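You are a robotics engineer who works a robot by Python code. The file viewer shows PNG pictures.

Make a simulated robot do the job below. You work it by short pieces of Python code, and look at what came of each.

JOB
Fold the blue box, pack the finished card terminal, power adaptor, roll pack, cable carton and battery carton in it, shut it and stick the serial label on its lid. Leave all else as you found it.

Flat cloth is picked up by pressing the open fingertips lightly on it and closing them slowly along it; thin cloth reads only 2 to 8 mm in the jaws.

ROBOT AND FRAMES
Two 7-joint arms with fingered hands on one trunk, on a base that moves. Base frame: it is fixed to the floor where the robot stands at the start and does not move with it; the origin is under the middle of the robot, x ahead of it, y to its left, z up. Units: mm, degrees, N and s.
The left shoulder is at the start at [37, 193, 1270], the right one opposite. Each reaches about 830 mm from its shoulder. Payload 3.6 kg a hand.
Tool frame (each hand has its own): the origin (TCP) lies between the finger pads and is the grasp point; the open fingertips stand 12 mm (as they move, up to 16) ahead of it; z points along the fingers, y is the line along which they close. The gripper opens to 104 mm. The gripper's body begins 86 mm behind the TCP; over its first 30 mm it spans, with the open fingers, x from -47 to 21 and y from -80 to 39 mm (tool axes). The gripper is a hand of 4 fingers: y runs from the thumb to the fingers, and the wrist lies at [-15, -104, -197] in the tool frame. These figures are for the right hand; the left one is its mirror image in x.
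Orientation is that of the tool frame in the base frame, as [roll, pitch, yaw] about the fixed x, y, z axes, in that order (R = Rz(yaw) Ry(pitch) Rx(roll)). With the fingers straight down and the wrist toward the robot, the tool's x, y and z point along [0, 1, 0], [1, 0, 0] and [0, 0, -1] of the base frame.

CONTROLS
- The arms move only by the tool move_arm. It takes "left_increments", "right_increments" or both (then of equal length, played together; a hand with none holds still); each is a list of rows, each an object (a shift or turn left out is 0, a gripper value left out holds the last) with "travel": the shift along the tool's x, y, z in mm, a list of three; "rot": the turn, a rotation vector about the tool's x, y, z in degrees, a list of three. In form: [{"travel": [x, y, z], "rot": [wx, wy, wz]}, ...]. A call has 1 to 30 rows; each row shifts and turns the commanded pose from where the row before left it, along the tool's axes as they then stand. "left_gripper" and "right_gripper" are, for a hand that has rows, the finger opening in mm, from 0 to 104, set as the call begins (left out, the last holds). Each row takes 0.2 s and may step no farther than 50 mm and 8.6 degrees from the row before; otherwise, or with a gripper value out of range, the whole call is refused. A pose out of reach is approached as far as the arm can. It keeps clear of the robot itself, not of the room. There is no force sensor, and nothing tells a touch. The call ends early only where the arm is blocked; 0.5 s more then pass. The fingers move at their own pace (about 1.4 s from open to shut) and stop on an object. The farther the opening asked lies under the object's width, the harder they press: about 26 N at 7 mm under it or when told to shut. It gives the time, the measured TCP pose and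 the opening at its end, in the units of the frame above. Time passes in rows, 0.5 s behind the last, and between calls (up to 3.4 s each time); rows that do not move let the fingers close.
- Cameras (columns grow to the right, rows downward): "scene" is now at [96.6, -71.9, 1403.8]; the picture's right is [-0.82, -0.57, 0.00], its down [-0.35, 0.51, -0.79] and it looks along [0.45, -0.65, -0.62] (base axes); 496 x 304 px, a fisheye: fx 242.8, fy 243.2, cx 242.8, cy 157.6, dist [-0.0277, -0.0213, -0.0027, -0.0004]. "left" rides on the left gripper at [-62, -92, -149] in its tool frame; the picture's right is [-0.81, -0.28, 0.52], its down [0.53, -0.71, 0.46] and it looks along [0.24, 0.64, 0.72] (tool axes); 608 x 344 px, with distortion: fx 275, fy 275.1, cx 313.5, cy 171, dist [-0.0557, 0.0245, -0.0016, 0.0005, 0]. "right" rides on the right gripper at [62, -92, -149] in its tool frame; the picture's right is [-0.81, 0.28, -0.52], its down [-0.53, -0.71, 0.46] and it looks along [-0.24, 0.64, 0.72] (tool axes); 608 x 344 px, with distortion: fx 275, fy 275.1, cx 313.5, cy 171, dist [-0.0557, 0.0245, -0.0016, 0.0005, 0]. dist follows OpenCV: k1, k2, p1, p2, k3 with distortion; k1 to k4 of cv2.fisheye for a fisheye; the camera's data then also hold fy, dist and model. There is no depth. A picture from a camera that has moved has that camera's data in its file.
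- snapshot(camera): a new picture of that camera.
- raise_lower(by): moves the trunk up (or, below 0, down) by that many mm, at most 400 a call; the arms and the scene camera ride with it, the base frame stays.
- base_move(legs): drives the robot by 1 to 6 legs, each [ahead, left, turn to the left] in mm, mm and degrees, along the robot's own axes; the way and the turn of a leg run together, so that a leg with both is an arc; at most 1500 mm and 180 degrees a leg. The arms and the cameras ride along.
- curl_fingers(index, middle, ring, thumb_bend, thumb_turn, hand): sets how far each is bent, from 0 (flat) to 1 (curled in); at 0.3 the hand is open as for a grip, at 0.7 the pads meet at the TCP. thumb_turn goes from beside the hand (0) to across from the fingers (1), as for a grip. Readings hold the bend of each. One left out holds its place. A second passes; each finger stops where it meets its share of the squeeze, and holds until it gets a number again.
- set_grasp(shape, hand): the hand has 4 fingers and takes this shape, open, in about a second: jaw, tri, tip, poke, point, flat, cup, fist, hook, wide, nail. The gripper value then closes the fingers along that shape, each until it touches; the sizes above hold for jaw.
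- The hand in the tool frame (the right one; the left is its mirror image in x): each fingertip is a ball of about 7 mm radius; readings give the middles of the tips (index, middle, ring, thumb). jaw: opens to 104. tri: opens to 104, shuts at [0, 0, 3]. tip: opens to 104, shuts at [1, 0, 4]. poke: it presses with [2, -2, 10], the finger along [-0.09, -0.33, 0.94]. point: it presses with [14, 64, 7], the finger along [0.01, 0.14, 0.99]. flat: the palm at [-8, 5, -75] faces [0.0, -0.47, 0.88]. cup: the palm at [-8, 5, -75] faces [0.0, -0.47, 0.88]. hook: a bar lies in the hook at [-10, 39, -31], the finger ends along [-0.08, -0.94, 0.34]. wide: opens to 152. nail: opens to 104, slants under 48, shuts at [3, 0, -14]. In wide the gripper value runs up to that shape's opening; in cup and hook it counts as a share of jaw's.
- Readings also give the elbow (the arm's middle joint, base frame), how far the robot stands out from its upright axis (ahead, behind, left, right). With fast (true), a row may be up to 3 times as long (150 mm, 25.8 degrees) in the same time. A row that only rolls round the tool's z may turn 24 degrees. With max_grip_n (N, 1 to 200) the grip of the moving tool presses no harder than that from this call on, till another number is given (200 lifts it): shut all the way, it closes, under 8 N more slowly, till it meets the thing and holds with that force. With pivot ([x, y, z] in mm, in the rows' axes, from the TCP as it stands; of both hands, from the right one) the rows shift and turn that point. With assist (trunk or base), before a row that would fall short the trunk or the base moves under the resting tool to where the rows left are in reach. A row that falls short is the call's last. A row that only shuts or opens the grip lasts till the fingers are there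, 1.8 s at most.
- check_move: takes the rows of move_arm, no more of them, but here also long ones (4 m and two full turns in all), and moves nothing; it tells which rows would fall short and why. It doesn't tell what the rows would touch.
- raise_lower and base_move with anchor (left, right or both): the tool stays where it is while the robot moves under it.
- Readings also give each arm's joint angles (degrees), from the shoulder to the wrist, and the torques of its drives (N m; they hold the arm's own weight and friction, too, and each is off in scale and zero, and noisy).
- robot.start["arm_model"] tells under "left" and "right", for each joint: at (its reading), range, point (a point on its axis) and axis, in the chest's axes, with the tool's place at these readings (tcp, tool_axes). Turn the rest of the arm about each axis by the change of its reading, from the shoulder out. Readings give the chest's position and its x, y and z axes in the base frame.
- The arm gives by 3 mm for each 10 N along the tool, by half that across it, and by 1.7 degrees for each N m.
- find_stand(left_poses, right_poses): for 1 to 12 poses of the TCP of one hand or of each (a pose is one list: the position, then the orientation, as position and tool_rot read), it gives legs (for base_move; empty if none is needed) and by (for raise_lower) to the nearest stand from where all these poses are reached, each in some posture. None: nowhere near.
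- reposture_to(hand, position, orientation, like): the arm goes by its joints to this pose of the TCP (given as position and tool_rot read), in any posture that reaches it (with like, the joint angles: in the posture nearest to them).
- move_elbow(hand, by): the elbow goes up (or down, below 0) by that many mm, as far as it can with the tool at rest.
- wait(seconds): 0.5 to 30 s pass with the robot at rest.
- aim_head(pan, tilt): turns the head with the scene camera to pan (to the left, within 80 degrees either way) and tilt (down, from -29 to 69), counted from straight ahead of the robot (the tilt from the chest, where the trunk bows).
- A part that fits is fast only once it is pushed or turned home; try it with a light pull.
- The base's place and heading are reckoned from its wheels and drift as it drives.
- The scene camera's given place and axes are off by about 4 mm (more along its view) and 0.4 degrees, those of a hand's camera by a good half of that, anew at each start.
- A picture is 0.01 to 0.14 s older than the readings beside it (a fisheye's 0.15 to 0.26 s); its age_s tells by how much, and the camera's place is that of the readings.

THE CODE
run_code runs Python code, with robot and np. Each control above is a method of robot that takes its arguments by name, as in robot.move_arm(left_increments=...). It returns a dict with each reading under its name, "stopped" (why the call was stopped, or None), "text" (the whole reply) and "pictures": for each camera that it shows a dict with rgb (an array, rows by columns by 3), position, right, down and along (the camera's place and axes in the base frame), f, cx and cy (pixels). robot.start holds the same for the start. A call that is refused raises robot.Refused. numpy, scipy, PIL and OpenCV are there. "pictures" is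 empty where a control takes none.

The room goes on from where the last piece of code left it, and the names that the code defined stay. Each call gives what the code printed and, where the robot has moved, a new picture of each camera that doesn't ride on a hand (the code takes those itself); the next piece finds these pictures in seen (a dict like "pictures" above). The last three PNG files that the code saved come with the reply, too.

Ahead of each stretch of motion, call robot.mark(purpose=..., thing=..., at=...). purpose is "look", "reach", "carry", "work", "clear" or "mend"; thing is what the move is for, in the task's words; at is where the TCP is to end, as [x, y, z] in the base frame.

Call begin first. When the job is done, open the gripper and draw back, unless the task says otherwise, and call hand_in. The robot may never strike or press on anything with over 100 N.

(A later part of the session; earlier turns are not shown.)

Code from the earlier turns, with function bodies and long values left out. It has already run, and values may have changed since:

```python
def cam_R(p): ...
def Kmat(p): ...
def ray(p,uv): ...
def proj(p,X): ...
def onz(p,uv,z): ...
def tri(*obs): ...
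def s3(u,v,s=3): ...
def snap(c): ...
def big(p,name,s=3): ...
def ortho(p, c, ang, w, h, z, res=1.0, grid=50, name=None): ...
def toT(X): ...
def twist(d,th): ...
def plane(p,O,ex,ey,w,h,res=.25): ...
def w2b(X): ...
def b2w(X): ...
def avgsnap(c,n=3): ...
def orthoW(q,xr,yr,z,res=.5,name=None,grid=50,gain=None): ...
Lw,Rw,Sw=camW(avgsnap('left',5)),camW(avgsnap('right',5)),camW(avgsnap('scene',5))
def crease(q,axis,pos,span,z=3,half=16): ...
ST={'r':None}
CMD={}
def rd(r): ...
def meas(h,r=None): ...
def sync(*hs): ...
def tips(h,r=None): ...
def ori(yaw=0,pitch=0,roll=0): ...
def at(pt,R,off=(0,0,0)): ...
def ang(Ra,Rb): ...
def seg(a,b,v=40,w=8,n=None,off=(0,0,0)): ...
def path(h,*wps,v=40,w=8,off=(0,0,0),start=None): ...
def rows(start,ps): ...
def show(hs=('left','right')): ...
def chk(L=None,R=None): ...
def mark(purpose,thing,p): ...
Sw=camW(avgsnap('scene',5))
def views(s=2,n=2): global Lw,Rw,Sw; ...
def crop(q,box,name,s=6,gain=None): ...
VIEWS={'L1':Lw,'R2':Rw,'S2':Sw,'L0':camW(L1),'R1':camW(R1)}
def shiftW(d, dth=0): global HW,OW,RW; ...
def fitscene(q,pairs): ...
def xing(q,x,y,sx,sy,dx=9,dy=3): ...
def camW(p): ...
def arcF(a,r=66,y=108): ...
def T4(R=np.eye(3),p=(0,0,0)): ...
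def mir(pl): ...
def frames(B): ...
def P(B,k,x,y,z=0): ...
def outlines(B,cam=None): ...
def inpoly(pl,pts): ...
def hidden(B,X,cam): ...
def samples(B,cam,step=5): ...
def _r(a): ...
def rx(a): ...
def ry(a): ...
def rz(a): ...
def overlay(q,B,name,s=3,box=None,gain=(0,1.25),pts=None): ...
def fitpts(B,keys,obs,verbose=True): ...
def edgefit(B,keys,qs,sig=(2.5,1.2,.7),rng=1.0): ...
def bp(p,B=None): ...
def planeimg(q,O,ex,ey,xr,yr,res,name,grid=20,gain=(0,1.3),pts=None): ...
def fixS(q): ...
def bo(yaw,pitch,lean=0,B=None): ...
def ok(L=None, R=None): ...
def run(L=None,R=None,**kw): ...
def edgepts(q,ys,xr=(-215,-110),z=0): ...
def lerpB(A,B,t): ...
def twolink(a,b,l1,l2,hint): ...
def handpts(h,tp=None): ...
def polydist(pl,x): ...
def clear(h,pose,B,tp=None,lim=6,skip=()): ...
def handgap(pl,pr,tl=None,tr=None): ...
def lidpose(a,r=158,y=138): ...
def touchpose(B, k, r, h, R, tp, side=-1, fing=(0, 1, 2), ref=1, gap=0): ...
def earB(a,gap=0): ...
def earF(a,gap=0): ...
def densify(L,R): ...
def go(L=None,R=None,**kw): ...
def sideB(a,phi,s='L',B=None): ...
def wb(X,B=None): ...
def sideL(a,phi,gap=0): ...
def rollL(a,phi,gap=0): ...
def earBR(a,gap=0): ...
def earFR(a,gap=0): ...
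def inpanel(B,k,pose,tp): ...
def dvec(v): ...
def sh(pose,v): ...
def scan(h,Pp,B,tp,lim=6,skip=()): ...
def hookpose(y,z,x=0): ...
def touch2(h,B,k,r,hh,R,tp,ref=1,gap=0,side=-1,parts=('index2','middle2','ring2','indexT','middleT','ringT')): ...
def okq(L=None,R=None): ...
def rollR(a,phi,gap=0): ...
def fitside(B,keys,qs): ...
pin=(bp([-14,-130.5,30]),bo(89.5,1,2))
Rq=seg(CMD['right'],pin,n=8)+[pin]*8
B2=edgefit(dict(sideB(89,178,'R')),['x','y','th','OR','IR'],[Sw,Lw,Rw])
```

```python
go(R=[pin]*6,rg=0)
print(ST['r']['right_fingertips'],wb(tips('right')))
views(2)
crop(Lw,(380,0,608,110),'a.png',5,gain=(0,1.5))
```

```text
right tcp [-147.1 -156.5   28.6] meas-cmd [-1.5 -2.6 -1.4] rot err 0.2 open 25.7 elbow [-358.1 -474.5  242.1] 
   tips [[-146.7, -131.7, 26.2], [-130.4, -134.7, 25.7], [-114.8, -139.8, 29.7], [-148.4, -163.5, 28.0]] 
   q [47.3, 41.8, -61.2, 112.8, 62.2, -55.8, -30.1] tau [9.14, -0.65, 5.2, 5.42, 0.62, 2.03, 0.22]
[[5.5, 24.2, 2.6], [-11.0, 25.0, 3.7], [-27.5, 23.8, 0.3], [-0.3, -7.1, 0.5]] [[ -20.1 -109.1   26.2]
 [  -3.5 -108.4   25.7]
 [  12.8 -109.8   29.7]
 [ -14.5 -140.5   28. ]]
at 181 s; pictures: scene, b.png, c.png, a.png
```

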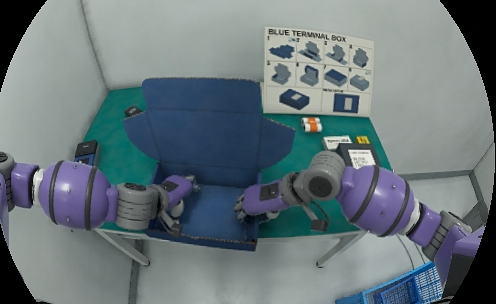

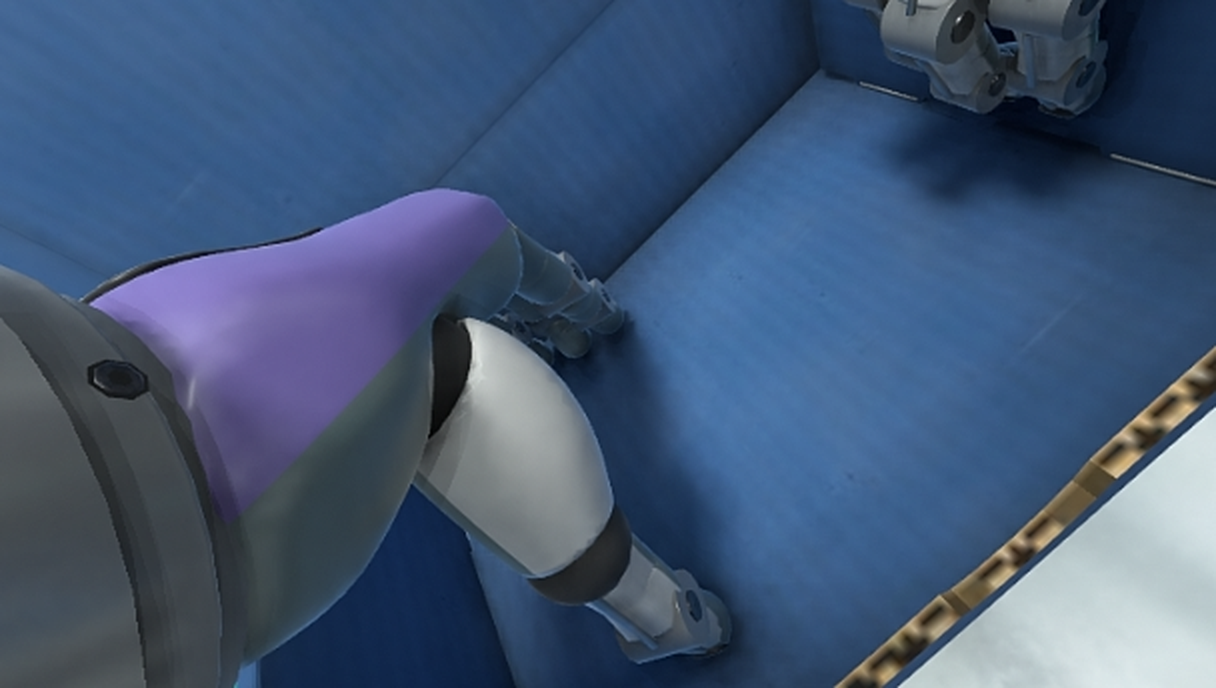

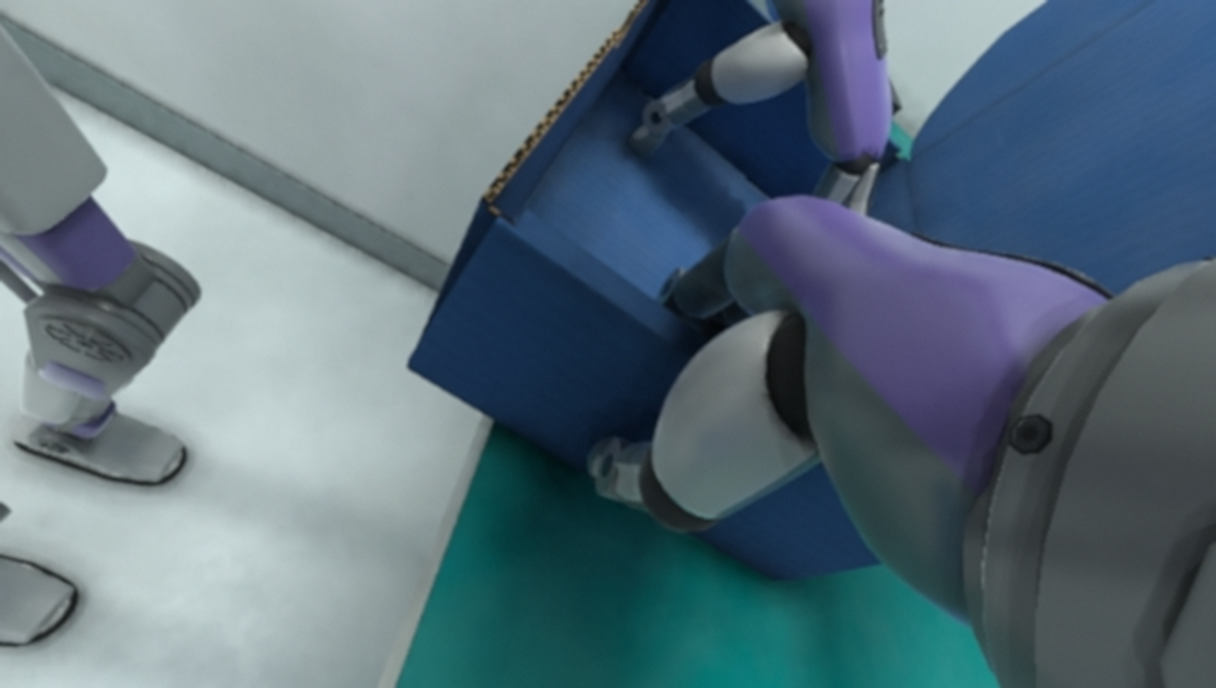

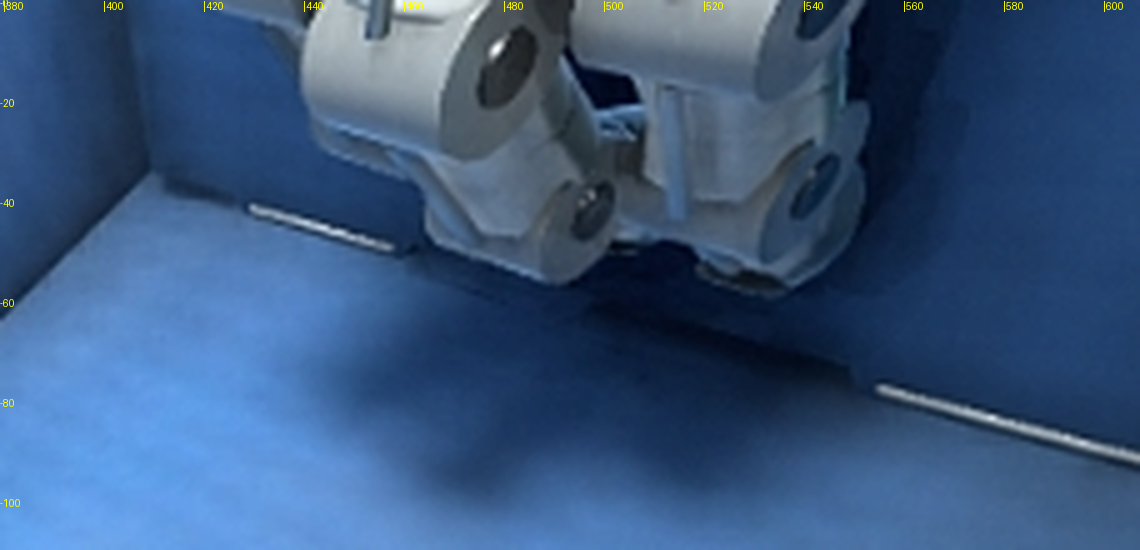

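```python
pin2=sh(pin,[0,-3,-1])
go(R=[pin2]*6,rg=0)
print(ST['r']['right_fingertips'],wb(tips('right')),ST['r']['right_bend'])
views(2)
crop(Lw,(380,0,608,110),'a.png',5,gain=(0,1.5))
```

```text
right tcp [-148.  -157.6   28.3] meas-cmd [-1.7 -0.8 -0.7] rot err 0.2 open 24.3 elbow [-359.4 -474.8  243.1] 
   tips [[-148.5, -134.8, 25.1], [-131.2, -138.2, 26.3], [-115.2, -142.5, 29.0], [-149.1, -162.6, 28.4]] 
   q [47.1, 42.2, -61.1, 112.8, 62.5, -55.4, -30.5] tau [8.86, 0.09, 5.39, 5.38, 0.51, 1.97, 0.18]
[[6.0, 22.0, 3.4], [-11.7, 22.8, 2.8], [-28.3, 22.4, 0.8], [-0.1, -5.1, -0.2]] [[ -21.2 -112.6   25.1]
 [  -3.5 -111.9   26.3]
 [  13.  -112.5   29. ]
 [ -15.4 -139.8   28.4]] [0.59, 0.59, 0.58, 0.77, 1.0]
at 188 s; pictures: scene, b.png, c.png, a.png
```

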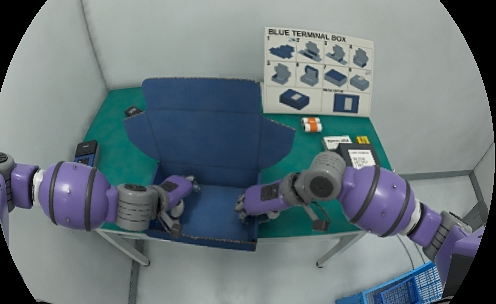

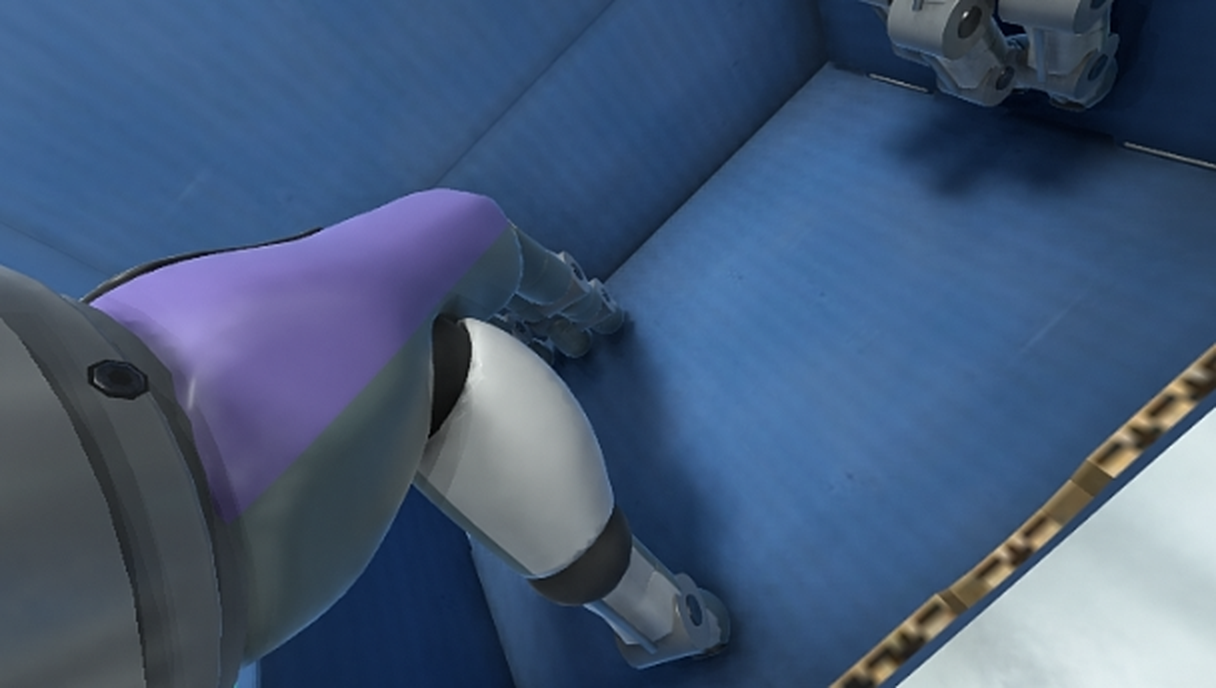

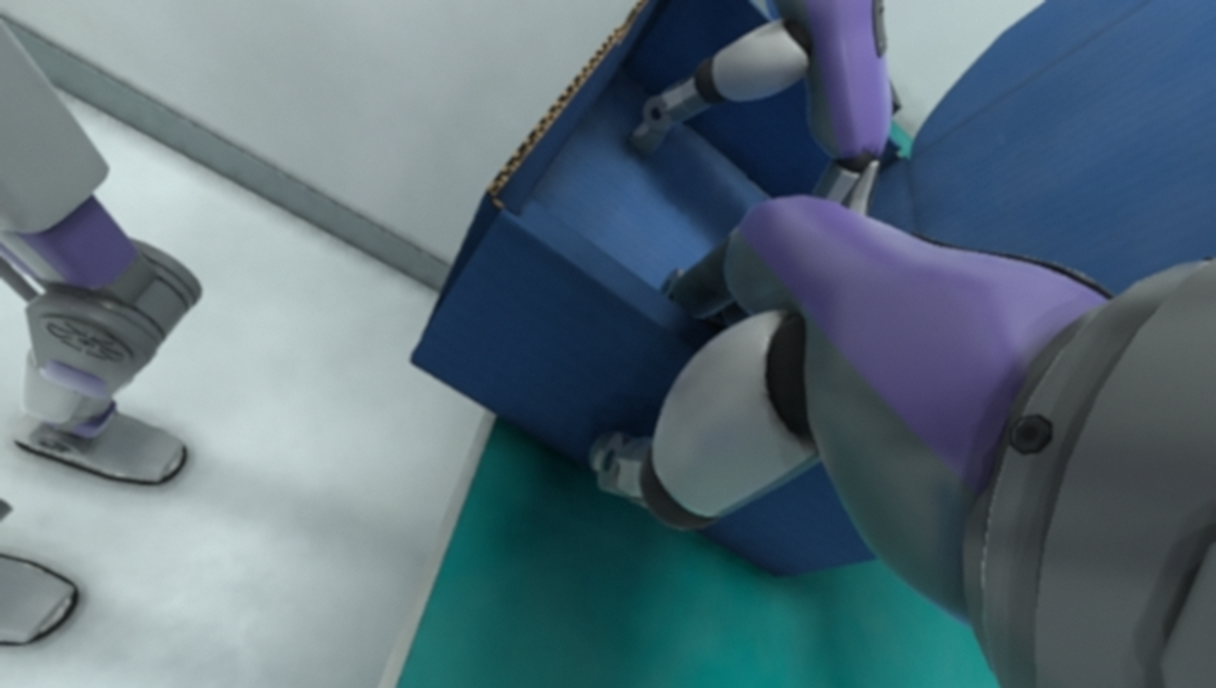

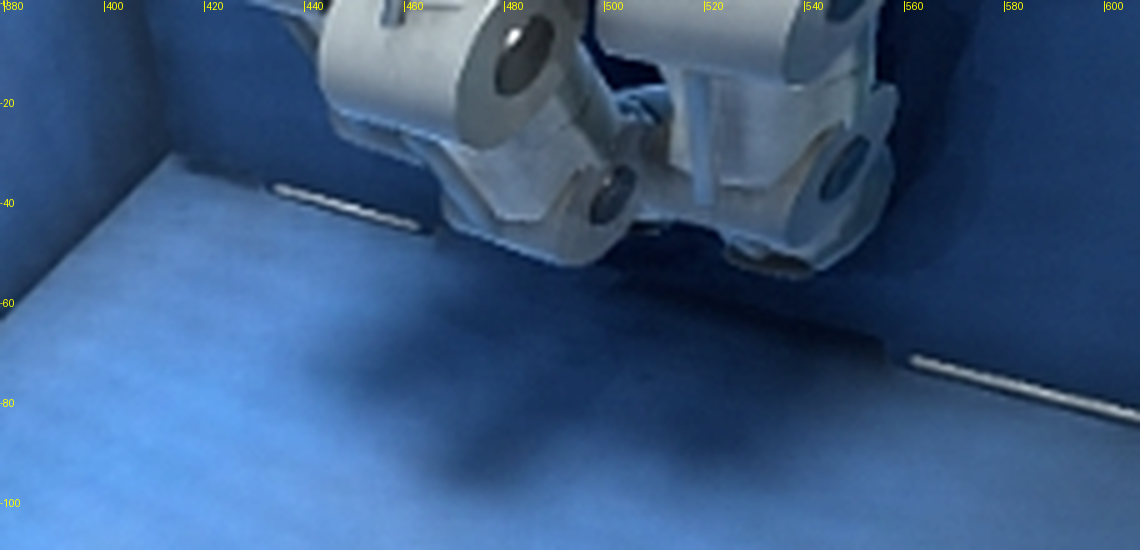

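```python
pin3=sh(pin2,[0,-8,0])
go(R=seg(pin2,pin3,n=4)+[pin3]*2,rg=0)
print(ST['r']['right_fingertips'],wb(tips('right')),ST['r']['right_bend'])
views(2)
crop(Lw,(380,0,608,110),'a.png',5,gain=(0,1.5))
```

```text
right tcp [-148.3 -162.7   26.4] meas-cmd [-0.2  1.9 -2.6] rot err 0.4 open 16.8 elbow [-366.2 -480.3  243.9] 
   tips [[-149.1, -141.6, 23.8], [-132.7, -145.1, 24.4], [-117.2, -149.2, 28.8], [-149.3, -162.0, 27.5]] 
   q [46.8, 43.3, -60.9, 113.0, 63.5, -54.8, -31.5] tau [8.47, 1.9, 5.64, 4.72, 0.25, 1.07, 0.18]
[[5.8, 20.3, 2.8], [-11.0, 20.7, 2.9], [-27.2, 20.4, -0.9], [1.1, 0.4, -1.1]] [[ -20.2 -119.3   23.8]
 [  -3.4 -119.    24.4]
 [  12.7 -119.5   28.8]
 [ -15.7 -139.3   27.5]] [0.61, 0.6, 0.6, 0.75, 1.0]
at 195 s; pictures: scene, b.png, c.png, a.png
```

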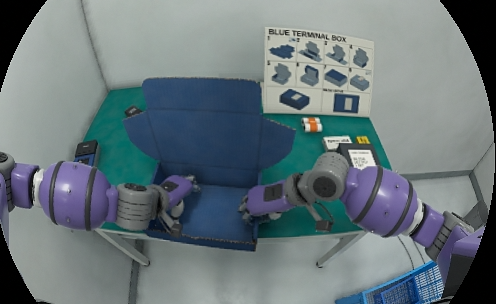

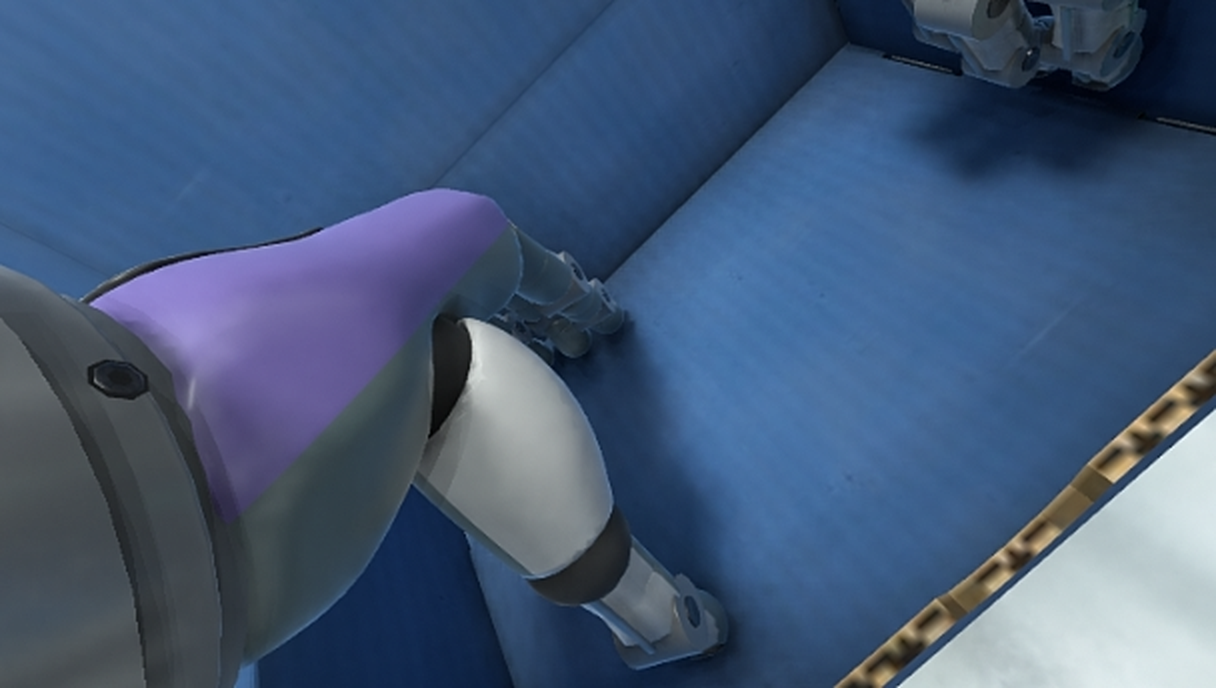

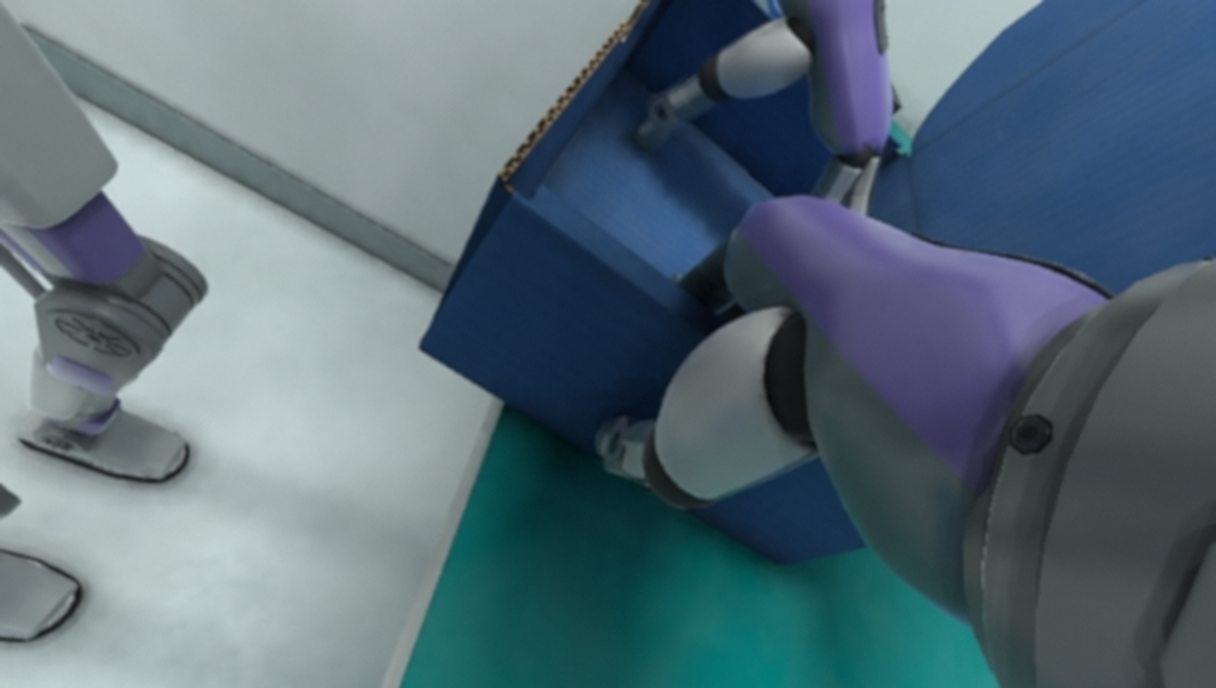

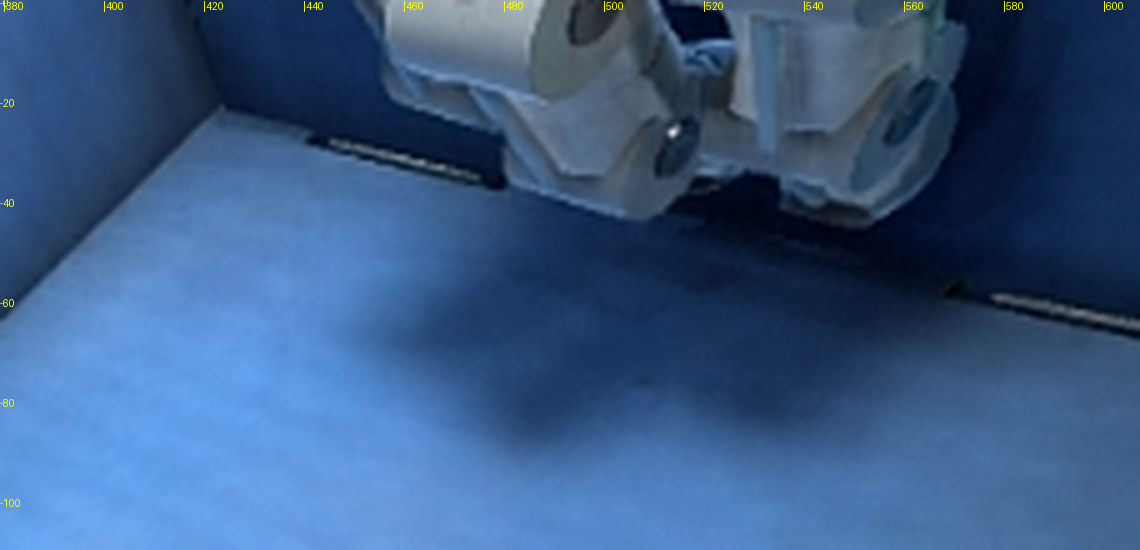

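```python
for k,q in VIEWS.items(): print(k,q['position'].round(),q['model'],[proj(q,[x])[0].round().tolist() for x in ([85,380,40],[325,240,15],[170,-395,15],[75,-460,20],[65,-560,10])])
S0=camW(avgsnap('scene',8)); VIEWS['S5']=S0
big(VIEWS['L4'],'a.png',2); big(VIEWS['R1'],'b.png',2); crop(S0,(280,100,410,200),'c.png',9)
```

```text
L1 [-356.  149.   79.] radial [[90.0, 381.0], [221.0, 298.0], [456.0, 149.0], [502.0, 120.0], [532.0, 105.0]]
R2 [-72. -27. 203.] radial [[104.0, -146.0], [320.0, 1.0], [597.0, 492.0], [886.0, 1079.0], [1688.0, 2447.0]]
S2 [-352.    5.  563.] fisheye [[120.0, 150.0], [177.0, 103.0], [358.0, 134.0], [383.0, 155.0], [404.0, 159.0]]
L0 [-78. -65. 402.] radial [[190.0, 333.0], [242.0, 195.0], [608.0, 38.0], [811.0, 15.0], [1160.0, -117.0]]
R1 [-179. -396.  443.] radial [[-2106.0, -1151.0], [-43.0, -130.0], [248.0, 142.0], [258.0, 196.0], [300.0, 229.0]]
S3 [-354.  -87.  563.] fisheye [[98.0, 150.0], [154.0, 104.0], [335.0, 134.0], [361.0, 155.0], [385.0, 160.0]]
L3 [-356.  148.   78.] radial [[91.0, 380.0], [221.0, 297.0], [457.0, 148.0], [504.0, 119.0], [534.0, 104.0]]
R3 [-75. -26. 162.] radial [[101.0, -206.0], [335.0, -18.0], [683.0, 533.0], [1467.0, 1758.0], [3845.0, 5357.0]]
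S1 [-340.    5.  586.] fisheye [[120.0, 222.0], [177.0, 180.0], [358.0, 207.0], [383.0, 225.0], [404.0, 225.0]]
L4 [123. 271. 301.] radial [[305.0, 40.0], [617.0, 105.0], [678.0, 899.0], [575.0, 960.0], [623.0, 1145.0]]
at 201 s; pictures: a.png, b.png, c.png
```

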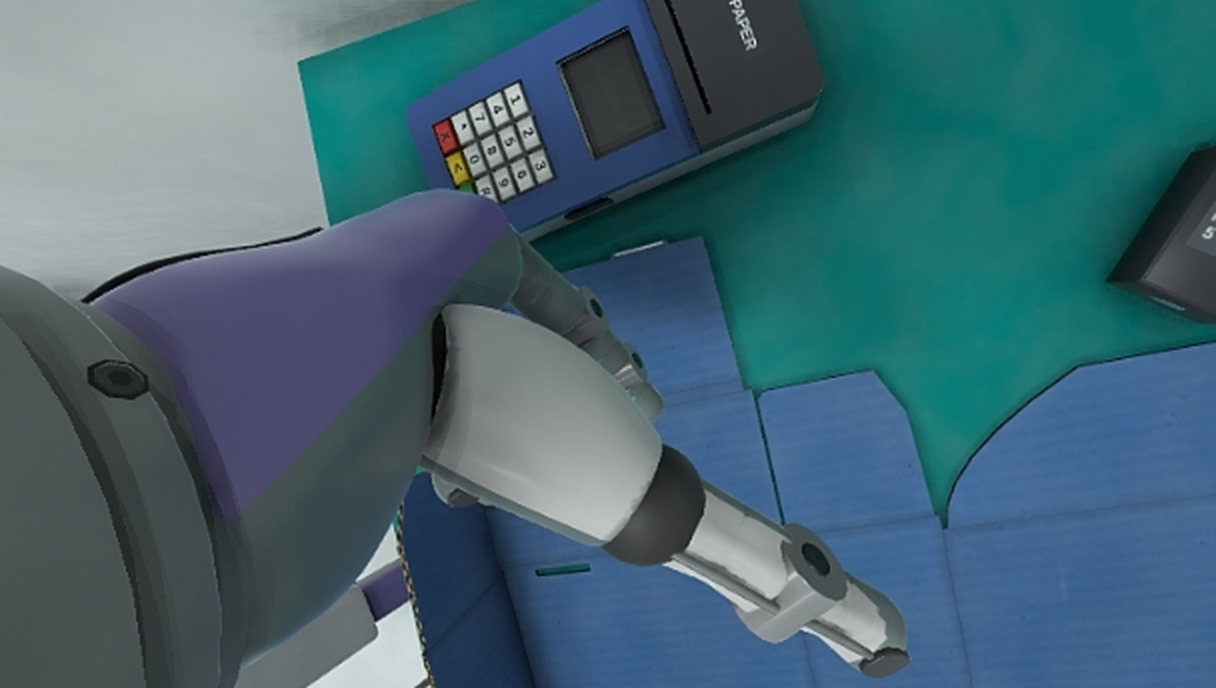

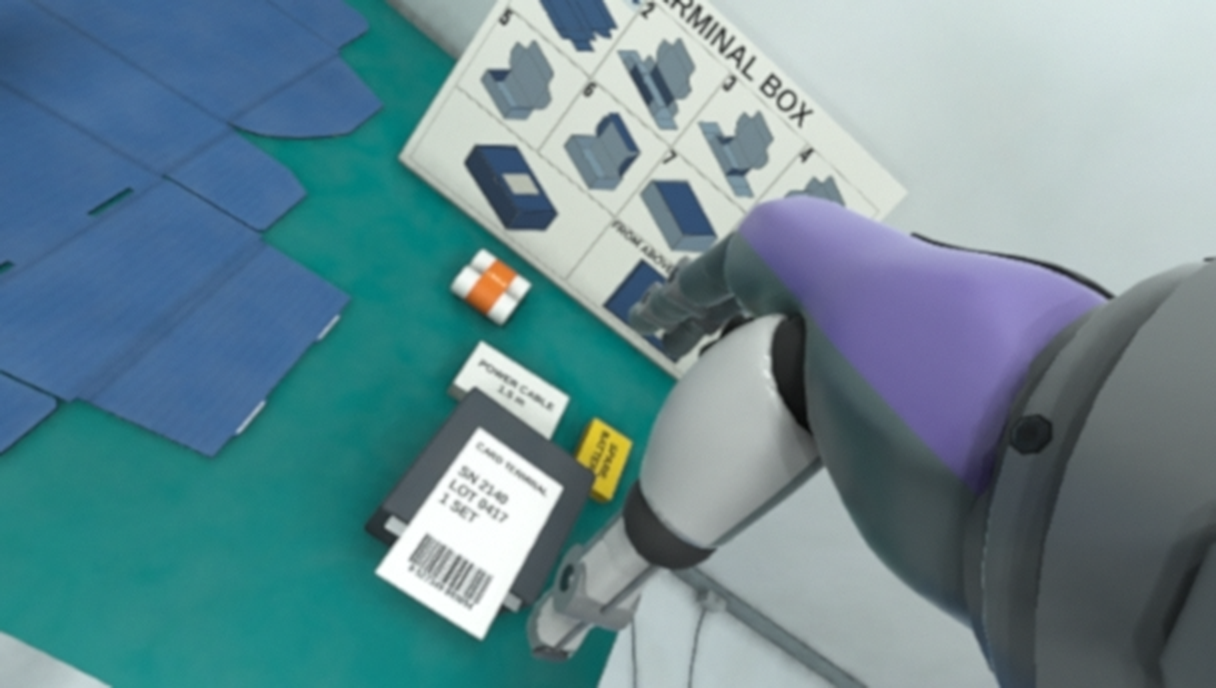

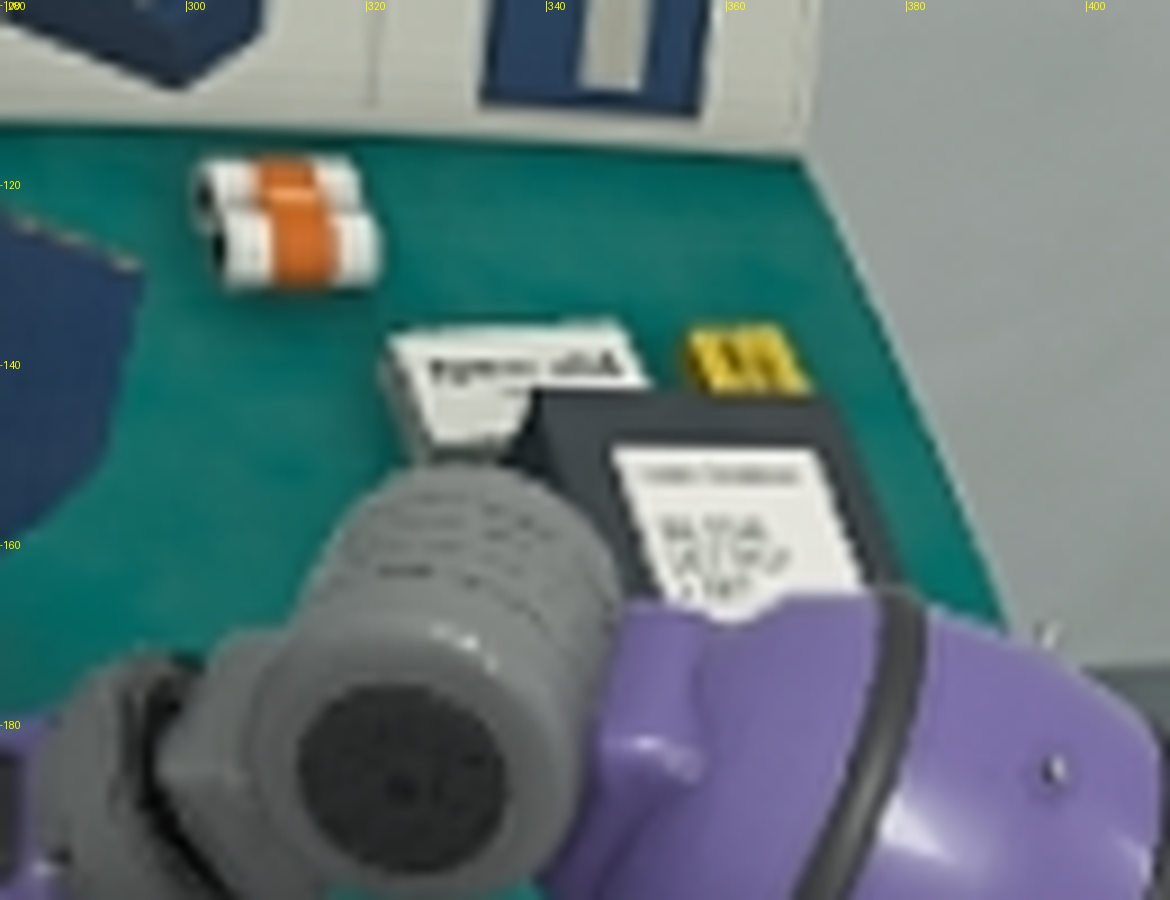

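```python
crop(VIEWS['R1'],(210,115,330,260),'a.png',8)
crop(VIEWS['S3'],(318,118,412,188),'b.png',12)
crop(VIEWS['L4'],(190,0,430,140),'c.png',6,gain=(0,1.4))
```

```text
at 201 s; pictures: a.png, b.png, c.png
```

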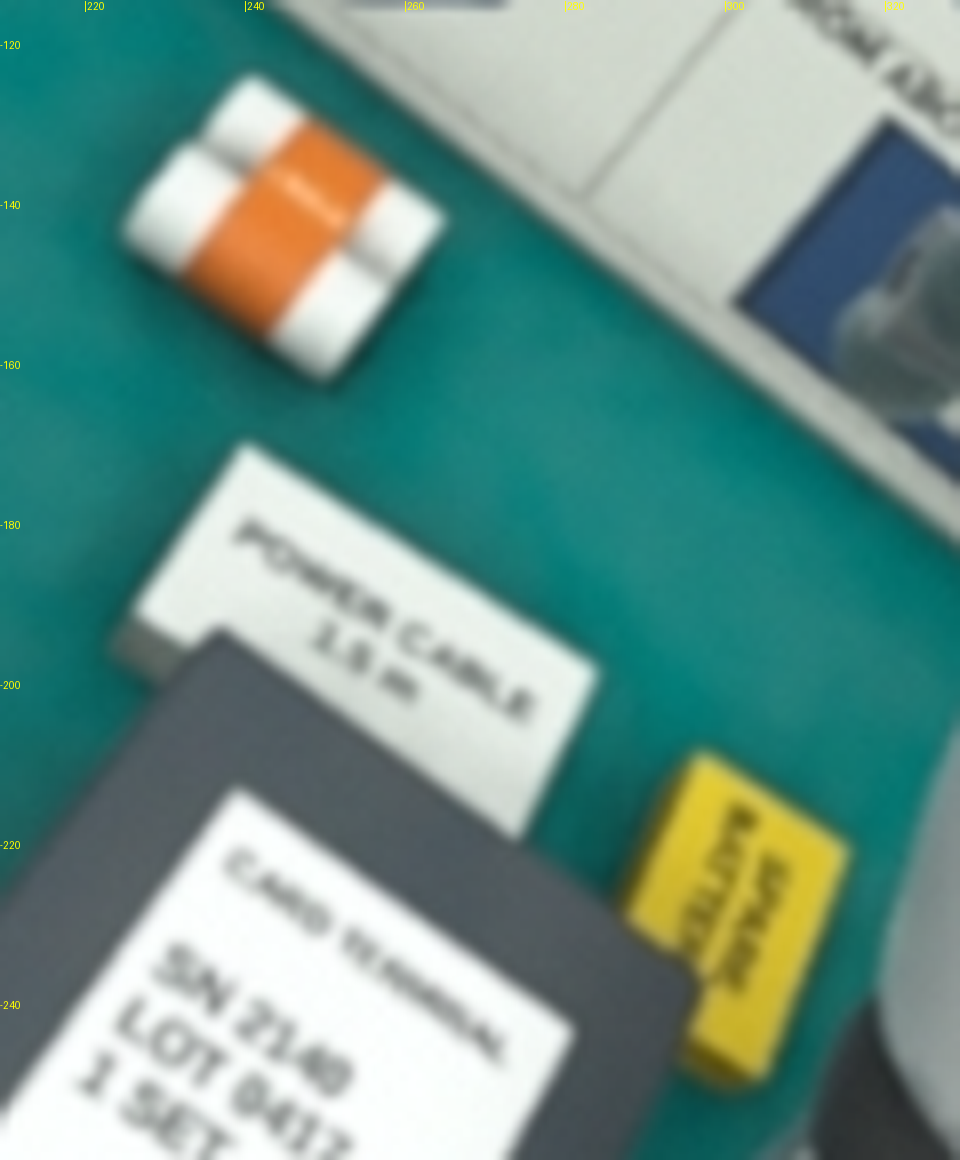

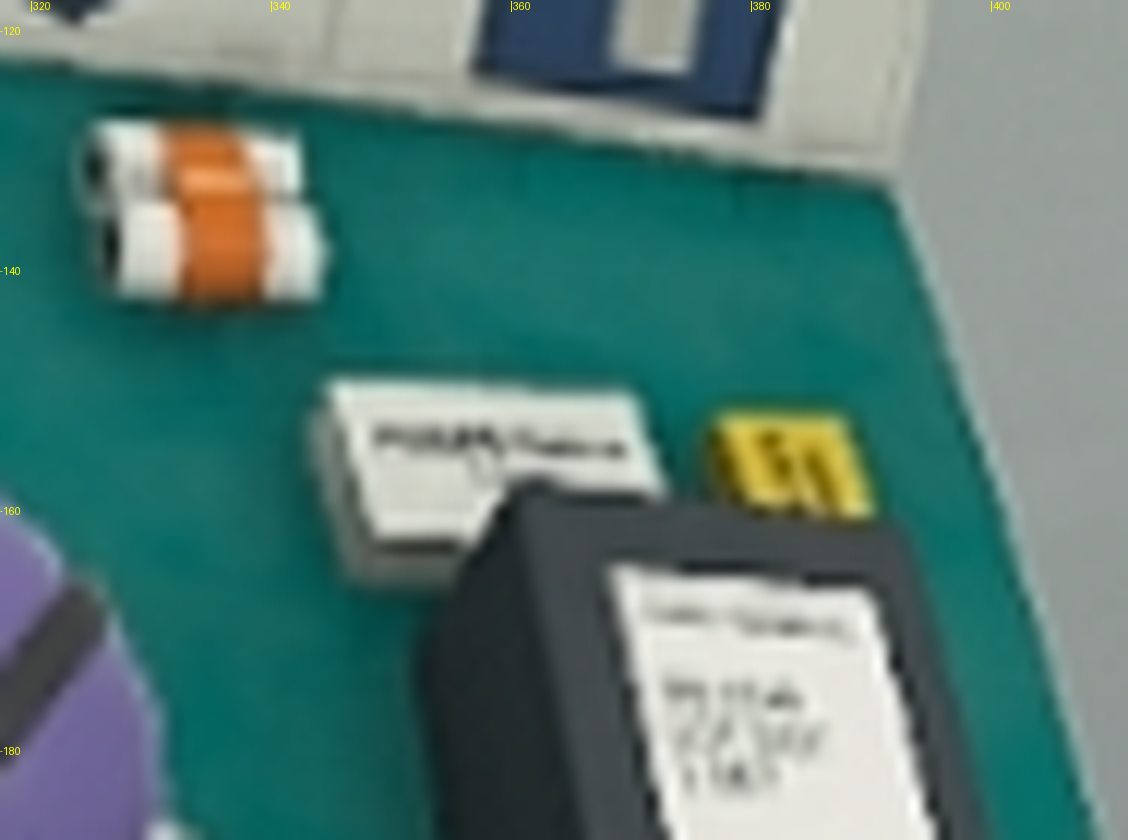

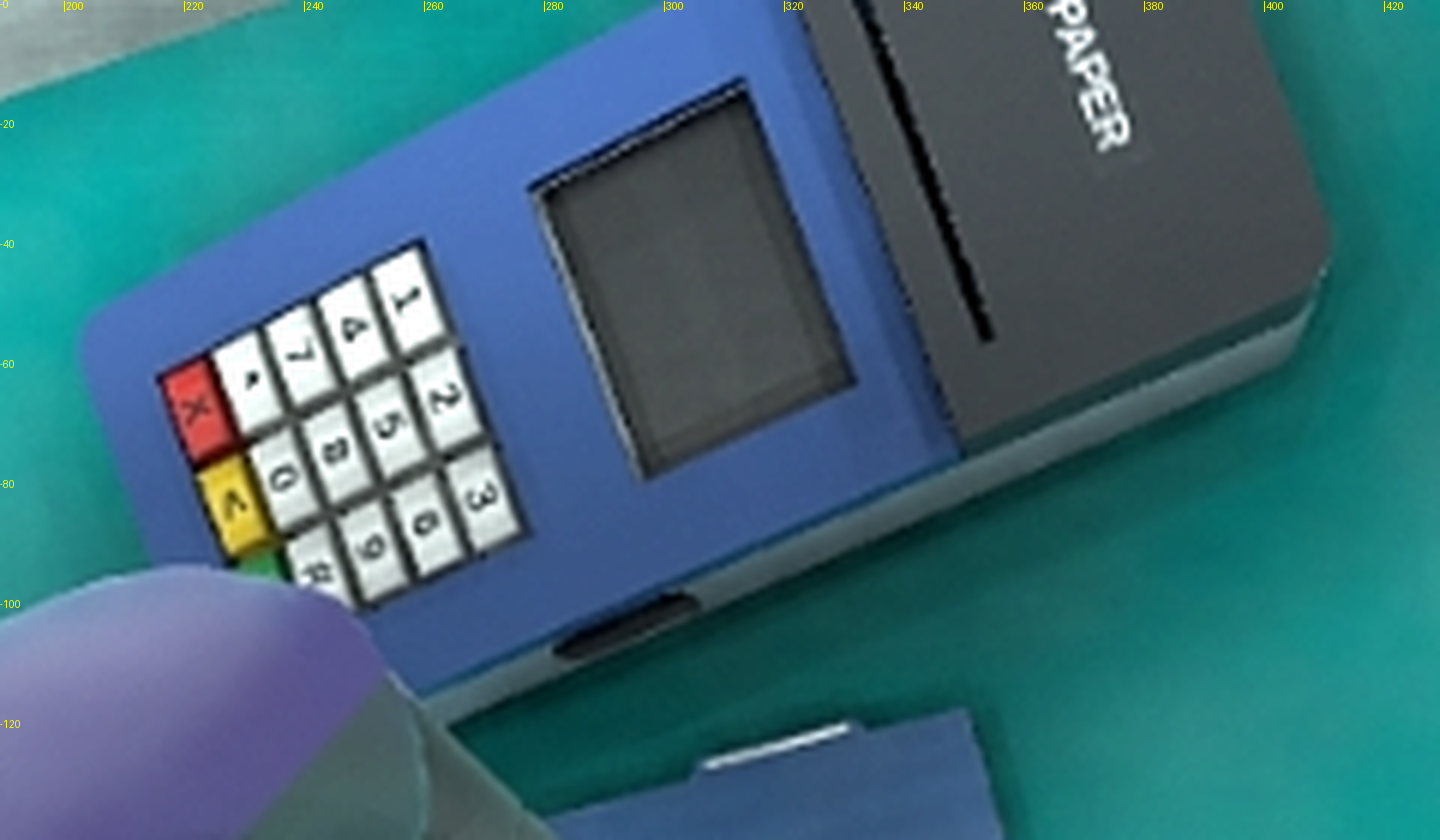

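```python
def px(box,s,u,v): return (box[0]+(u+.5)/s-.5, box[1]+(v+.5)/s-.5)
A=lambda u,v:(VIEWS['R1'],px((210,115),8,u,v)); Bq=lambda u,v:(VIEWS['S3'],px((318,118),12,u,v)); C=lambda u,v:(VIEWS['S5'],px((280,100),9,u,v))
for n,o in {'cabFL':(A(245,442),Bq(326,380),C(388,334)),'cabFR':(A(600,670),Bq(636,393),C(620,322)),'cabNL':(A(133,612),Bq(378,538),C(432,447)),'cabNLb':(A(106,656),Bq(352,582)),
 'batFL':(A(702,750),Bq(718,412),C(690,328)),'batFR':(A(850,848),Bq(843,416),C(777,327)),'labFL':(A(237,786),Bq(610,567),C(612,447)),'labFR':(A(577,1028),Bq(872,592),C(812,450)),
 'dispFL':(A(217,625),Bq(520,480),C(533,388)),'dispFR':(A(708,980),Bq(900,525),C(830,397))}.items():
    X,e=tri(*o); print(n,X.round(1),e.round(1))
print('batNR',onz(VIEWS['R1'],A(765,1078)[1],18))
print('roll',onz(VIEWS['R1'],[A(*x)[1] for x in ((252,72),(450,215),(325,385),(120,235))],17).round())
crop(VIEWS['S1'],(85,185,165,275),'a.png',10,gain=(0,1.4)); crop(VIEWS['S3'],(60,85,180,200),'b.png',9,gain=(0,1.4)); crop(VIEWS['L0'],(120,160,300,344),'c.png',5,gain=(0,1.4))
```

```text
cabFL [ 101.3 -410.1   18.2] [1.2 0.7 0.6]
cabFR [  97.2 -506.4   19.3] [1.6 1.  0.6]
cabNL [  49.5 -408.9   18.7] [1.8 1.3 1.1]
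cabNLb [  48.6 -409.1    0.4] [0.3 0.3]
batFL [  96.4 -539.    13.1] [1.9 1.7 1.7]
batFR [  96.6 -584.7   10.1] [1.4 0.8 0.8]
labFL [   0.9 -439.2   72. ] [1.5 0.7 1. ]
labFR [  -7.5 -516.7   70.7] [1.6 0.2 1.3]
dispFL [  27.1 -421.6   72. ] [1.6 1.4 0.4]
dispFR [  17.3 -540.4   65.2] [1.7 0.8 1.2]
batNR [  29.7 -578.5   18. ]
roll [[ 198. -364.   17.]
 [ 194. -424.   17.]
 [ 129. -419.   17.]
 [ 134. -361.   17.]]
at 201 s; pictures: a.png, b.png, c.png
```

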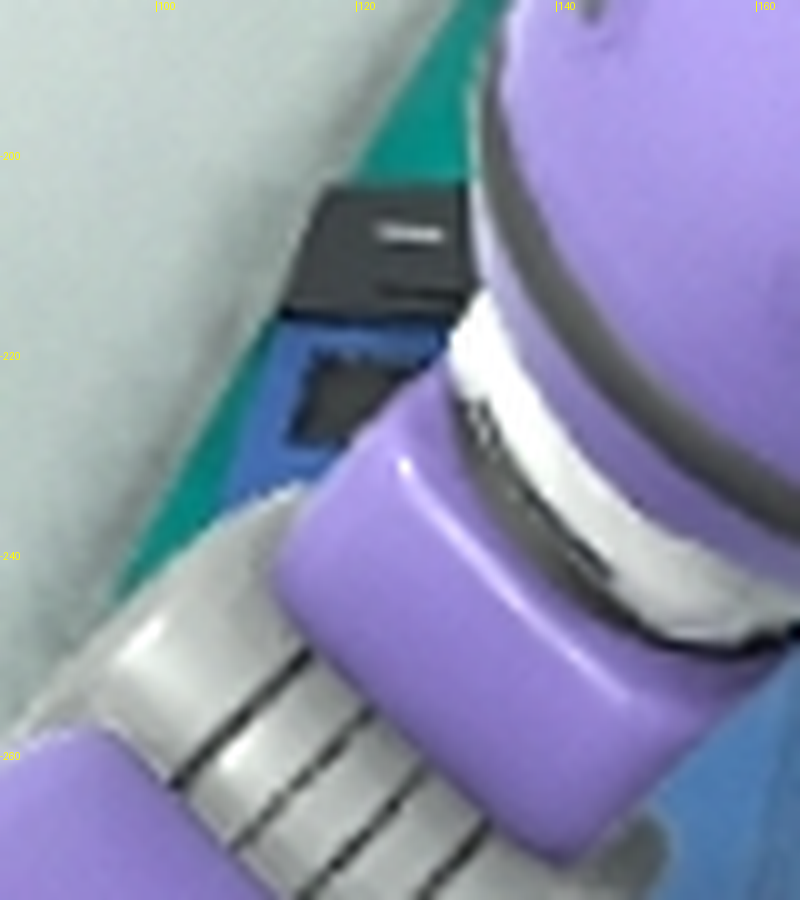

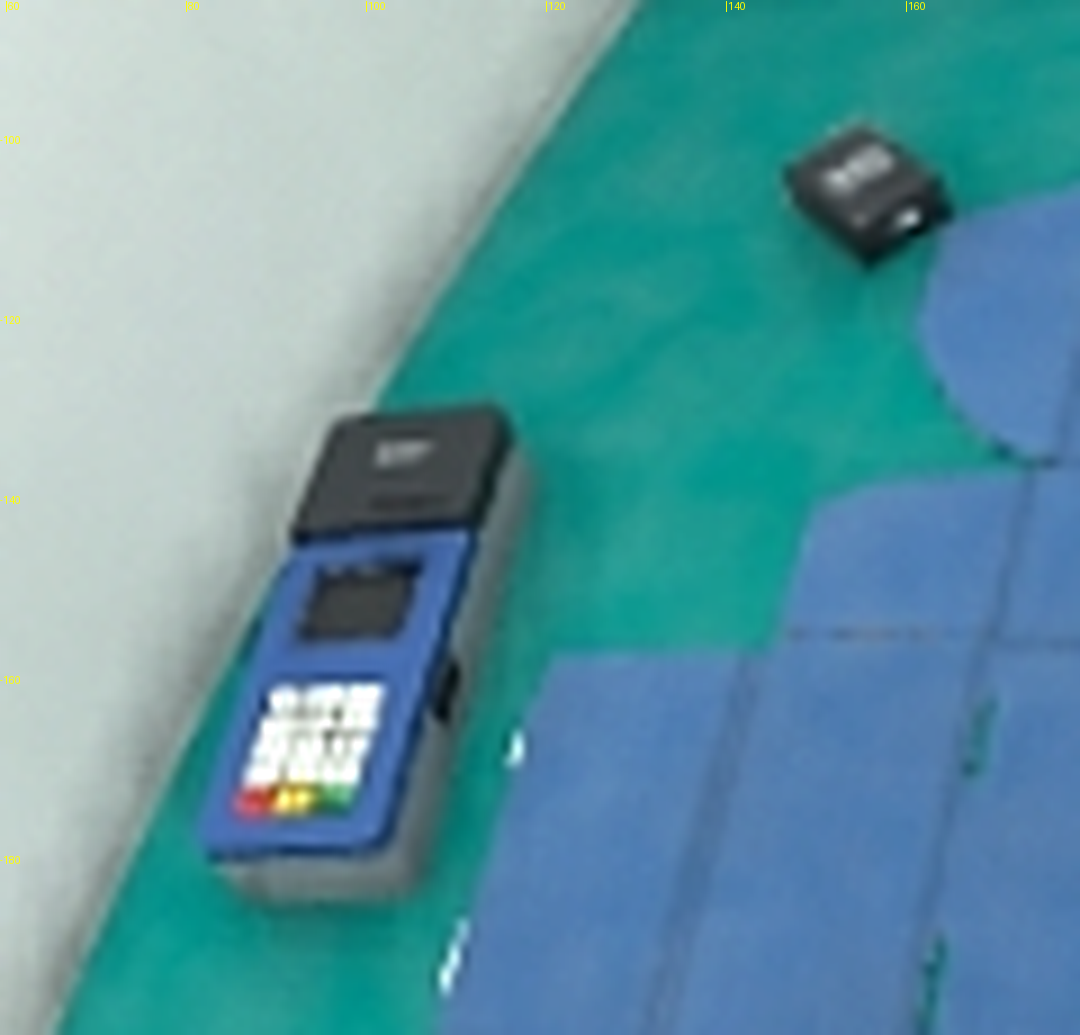

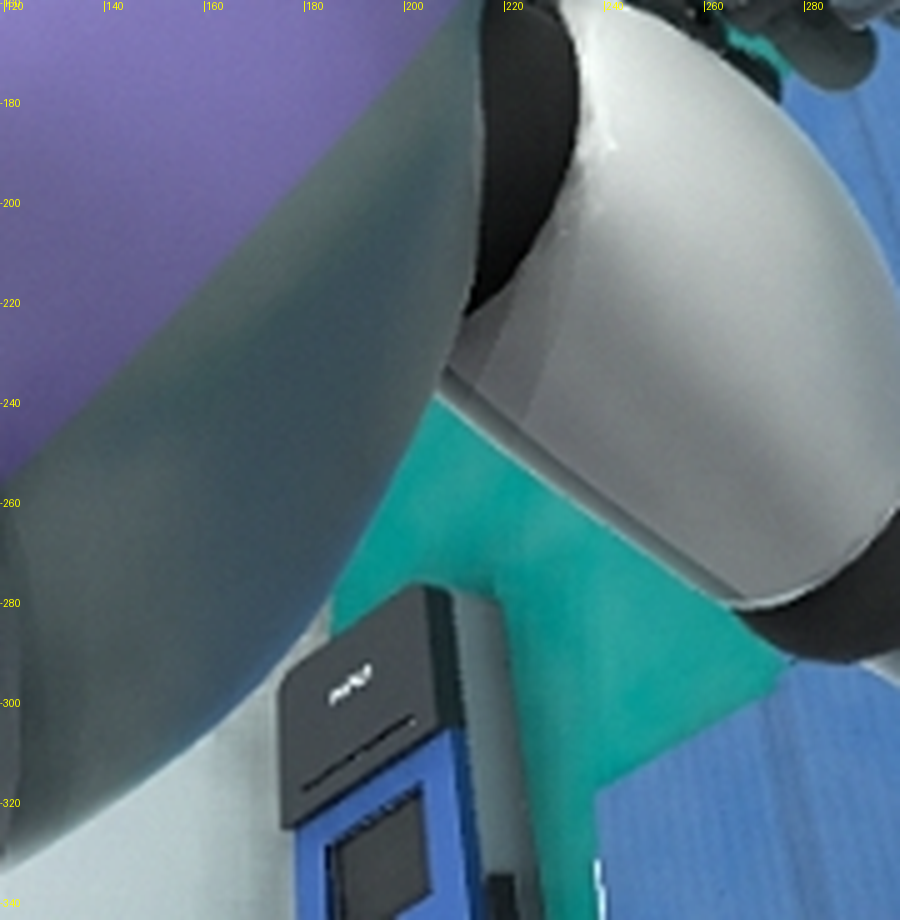

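```python
T4v=lambda u,v:(VIEWS['L4'],px((190,0),6,u,v)); T3=lambda u,v:(VIEWS['S3'],px((60,85),9,u,v)); T0=lambda u,v:(VIEWS['L0'],px((120,160),5,u,v))
for n,o in {'scrNL':(T4v(528,187),T3(296,642)),'scrFL':(T4v(745,78),T3(320,565),T0(326,846)),'scrFR':(T4v(858,382),T3(422,558),T0(421,784)),'scrNR':(T4v(643,482),T3(402,636),T0(431,892)),
 'bayNRlow':(T4v(963,457),T3(478,538),T0(462,728)),'bayNRtop':(T4v(955,440),T0(440,727)),'bayNL':(T3(290,535),T0(281,828)),'farR':(T4v(1335,265),T3(505,405),T0(425,580)),'farL':(T3(332,415),T0(277,680)),'NL':(T4v(72,325),T3(198,850)),
 'keyNL':(T4v(158,377),T3(233,816))}.items():
    X,e=tri(*o); print(n,X.round(1),e.round(1))
print('bottom right edge',onz(VIEWS['L4'],[T4v(*x)[1] for x in ((450,725),(850,540),(1290,357))],0).round(),onz(VIEWS['S3'],[T3(*x)[1] for x in ((420,900),(540,470),(245,903))],0).round())
print('top',onz(VIEWS['L4'],[T4v(*x)[1] for x in ((90,312),(660,0),(82,360),(150,560),(412,695))],42).round())
print('adaptor',onz(VIEWS['S3'],[T3(*x)[1] for x in ((783,172),(862,122),(940,180),(860,235))],24).round(),onz(VIEWS['S3'],[T3(*x)[1] for x in ((868,270),(955,212))],0).round())
crop(VIEWS['L4'],(540,60,608,180),'a.png',8,gain=(0,2)); crop(VIEWS['R2'],(280,0,360,40),'b.png',10,gain=(0,1.6)); crop(VIEWS['L1'],(180,260,260,344),'c.png',10,gain=(0,1.6))
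```

```text
scrNL [ 62.5 397.4  36.9] [1.8 1.8]
scrFL [100.4 402.1  34.5] [0.8 0.5 0.3]
scrFR [103.5 352.5  33.8] [0.7 1.3 0.7]
scrNR [ 66.2 347.9  35. ] [0.7 0.2 0.5]
bayNRlow [116.7 335.6  29. ] [1.  0.4 1.3]
bayNRtop [116.5 335.9  39.2] [1. 1.]
bayNL [113.1 420.7  38.6] [0.8 0.8]
farR [176.  342.4  37.2] [0.5 0.2 0.8]
farL [170.1 422.8  42.3] [0.6 0.6]
NL [-25.1 409.1  33.7] [1.8 1.8]
keyNL [-11.8 395.   35.3] [0.5 0.5]
bottom right edge [[  8. 328.   0.]
 [ 92. 336.   0.]
 [172. 341.   0.]] [[-20. 326.   0.]
 [176. 342.   0.]
 [-25. 405.   0.]]
top [[-18. 407.  42.]
 [ 91. 416.  42.]
 [-22. 400.  42.]
 [-20. 364.  42.]
 [ 19. 327.  42.]]
adaptor [[319. 267.  24.]
 [349. 239.  24.]
 [307. 194.  24.]
 [276. 220.  24.]] [[281. 225.   0.]
 [315. 194.   0.]]
at 201 s; pictures: a.png, b.png, c.png
```

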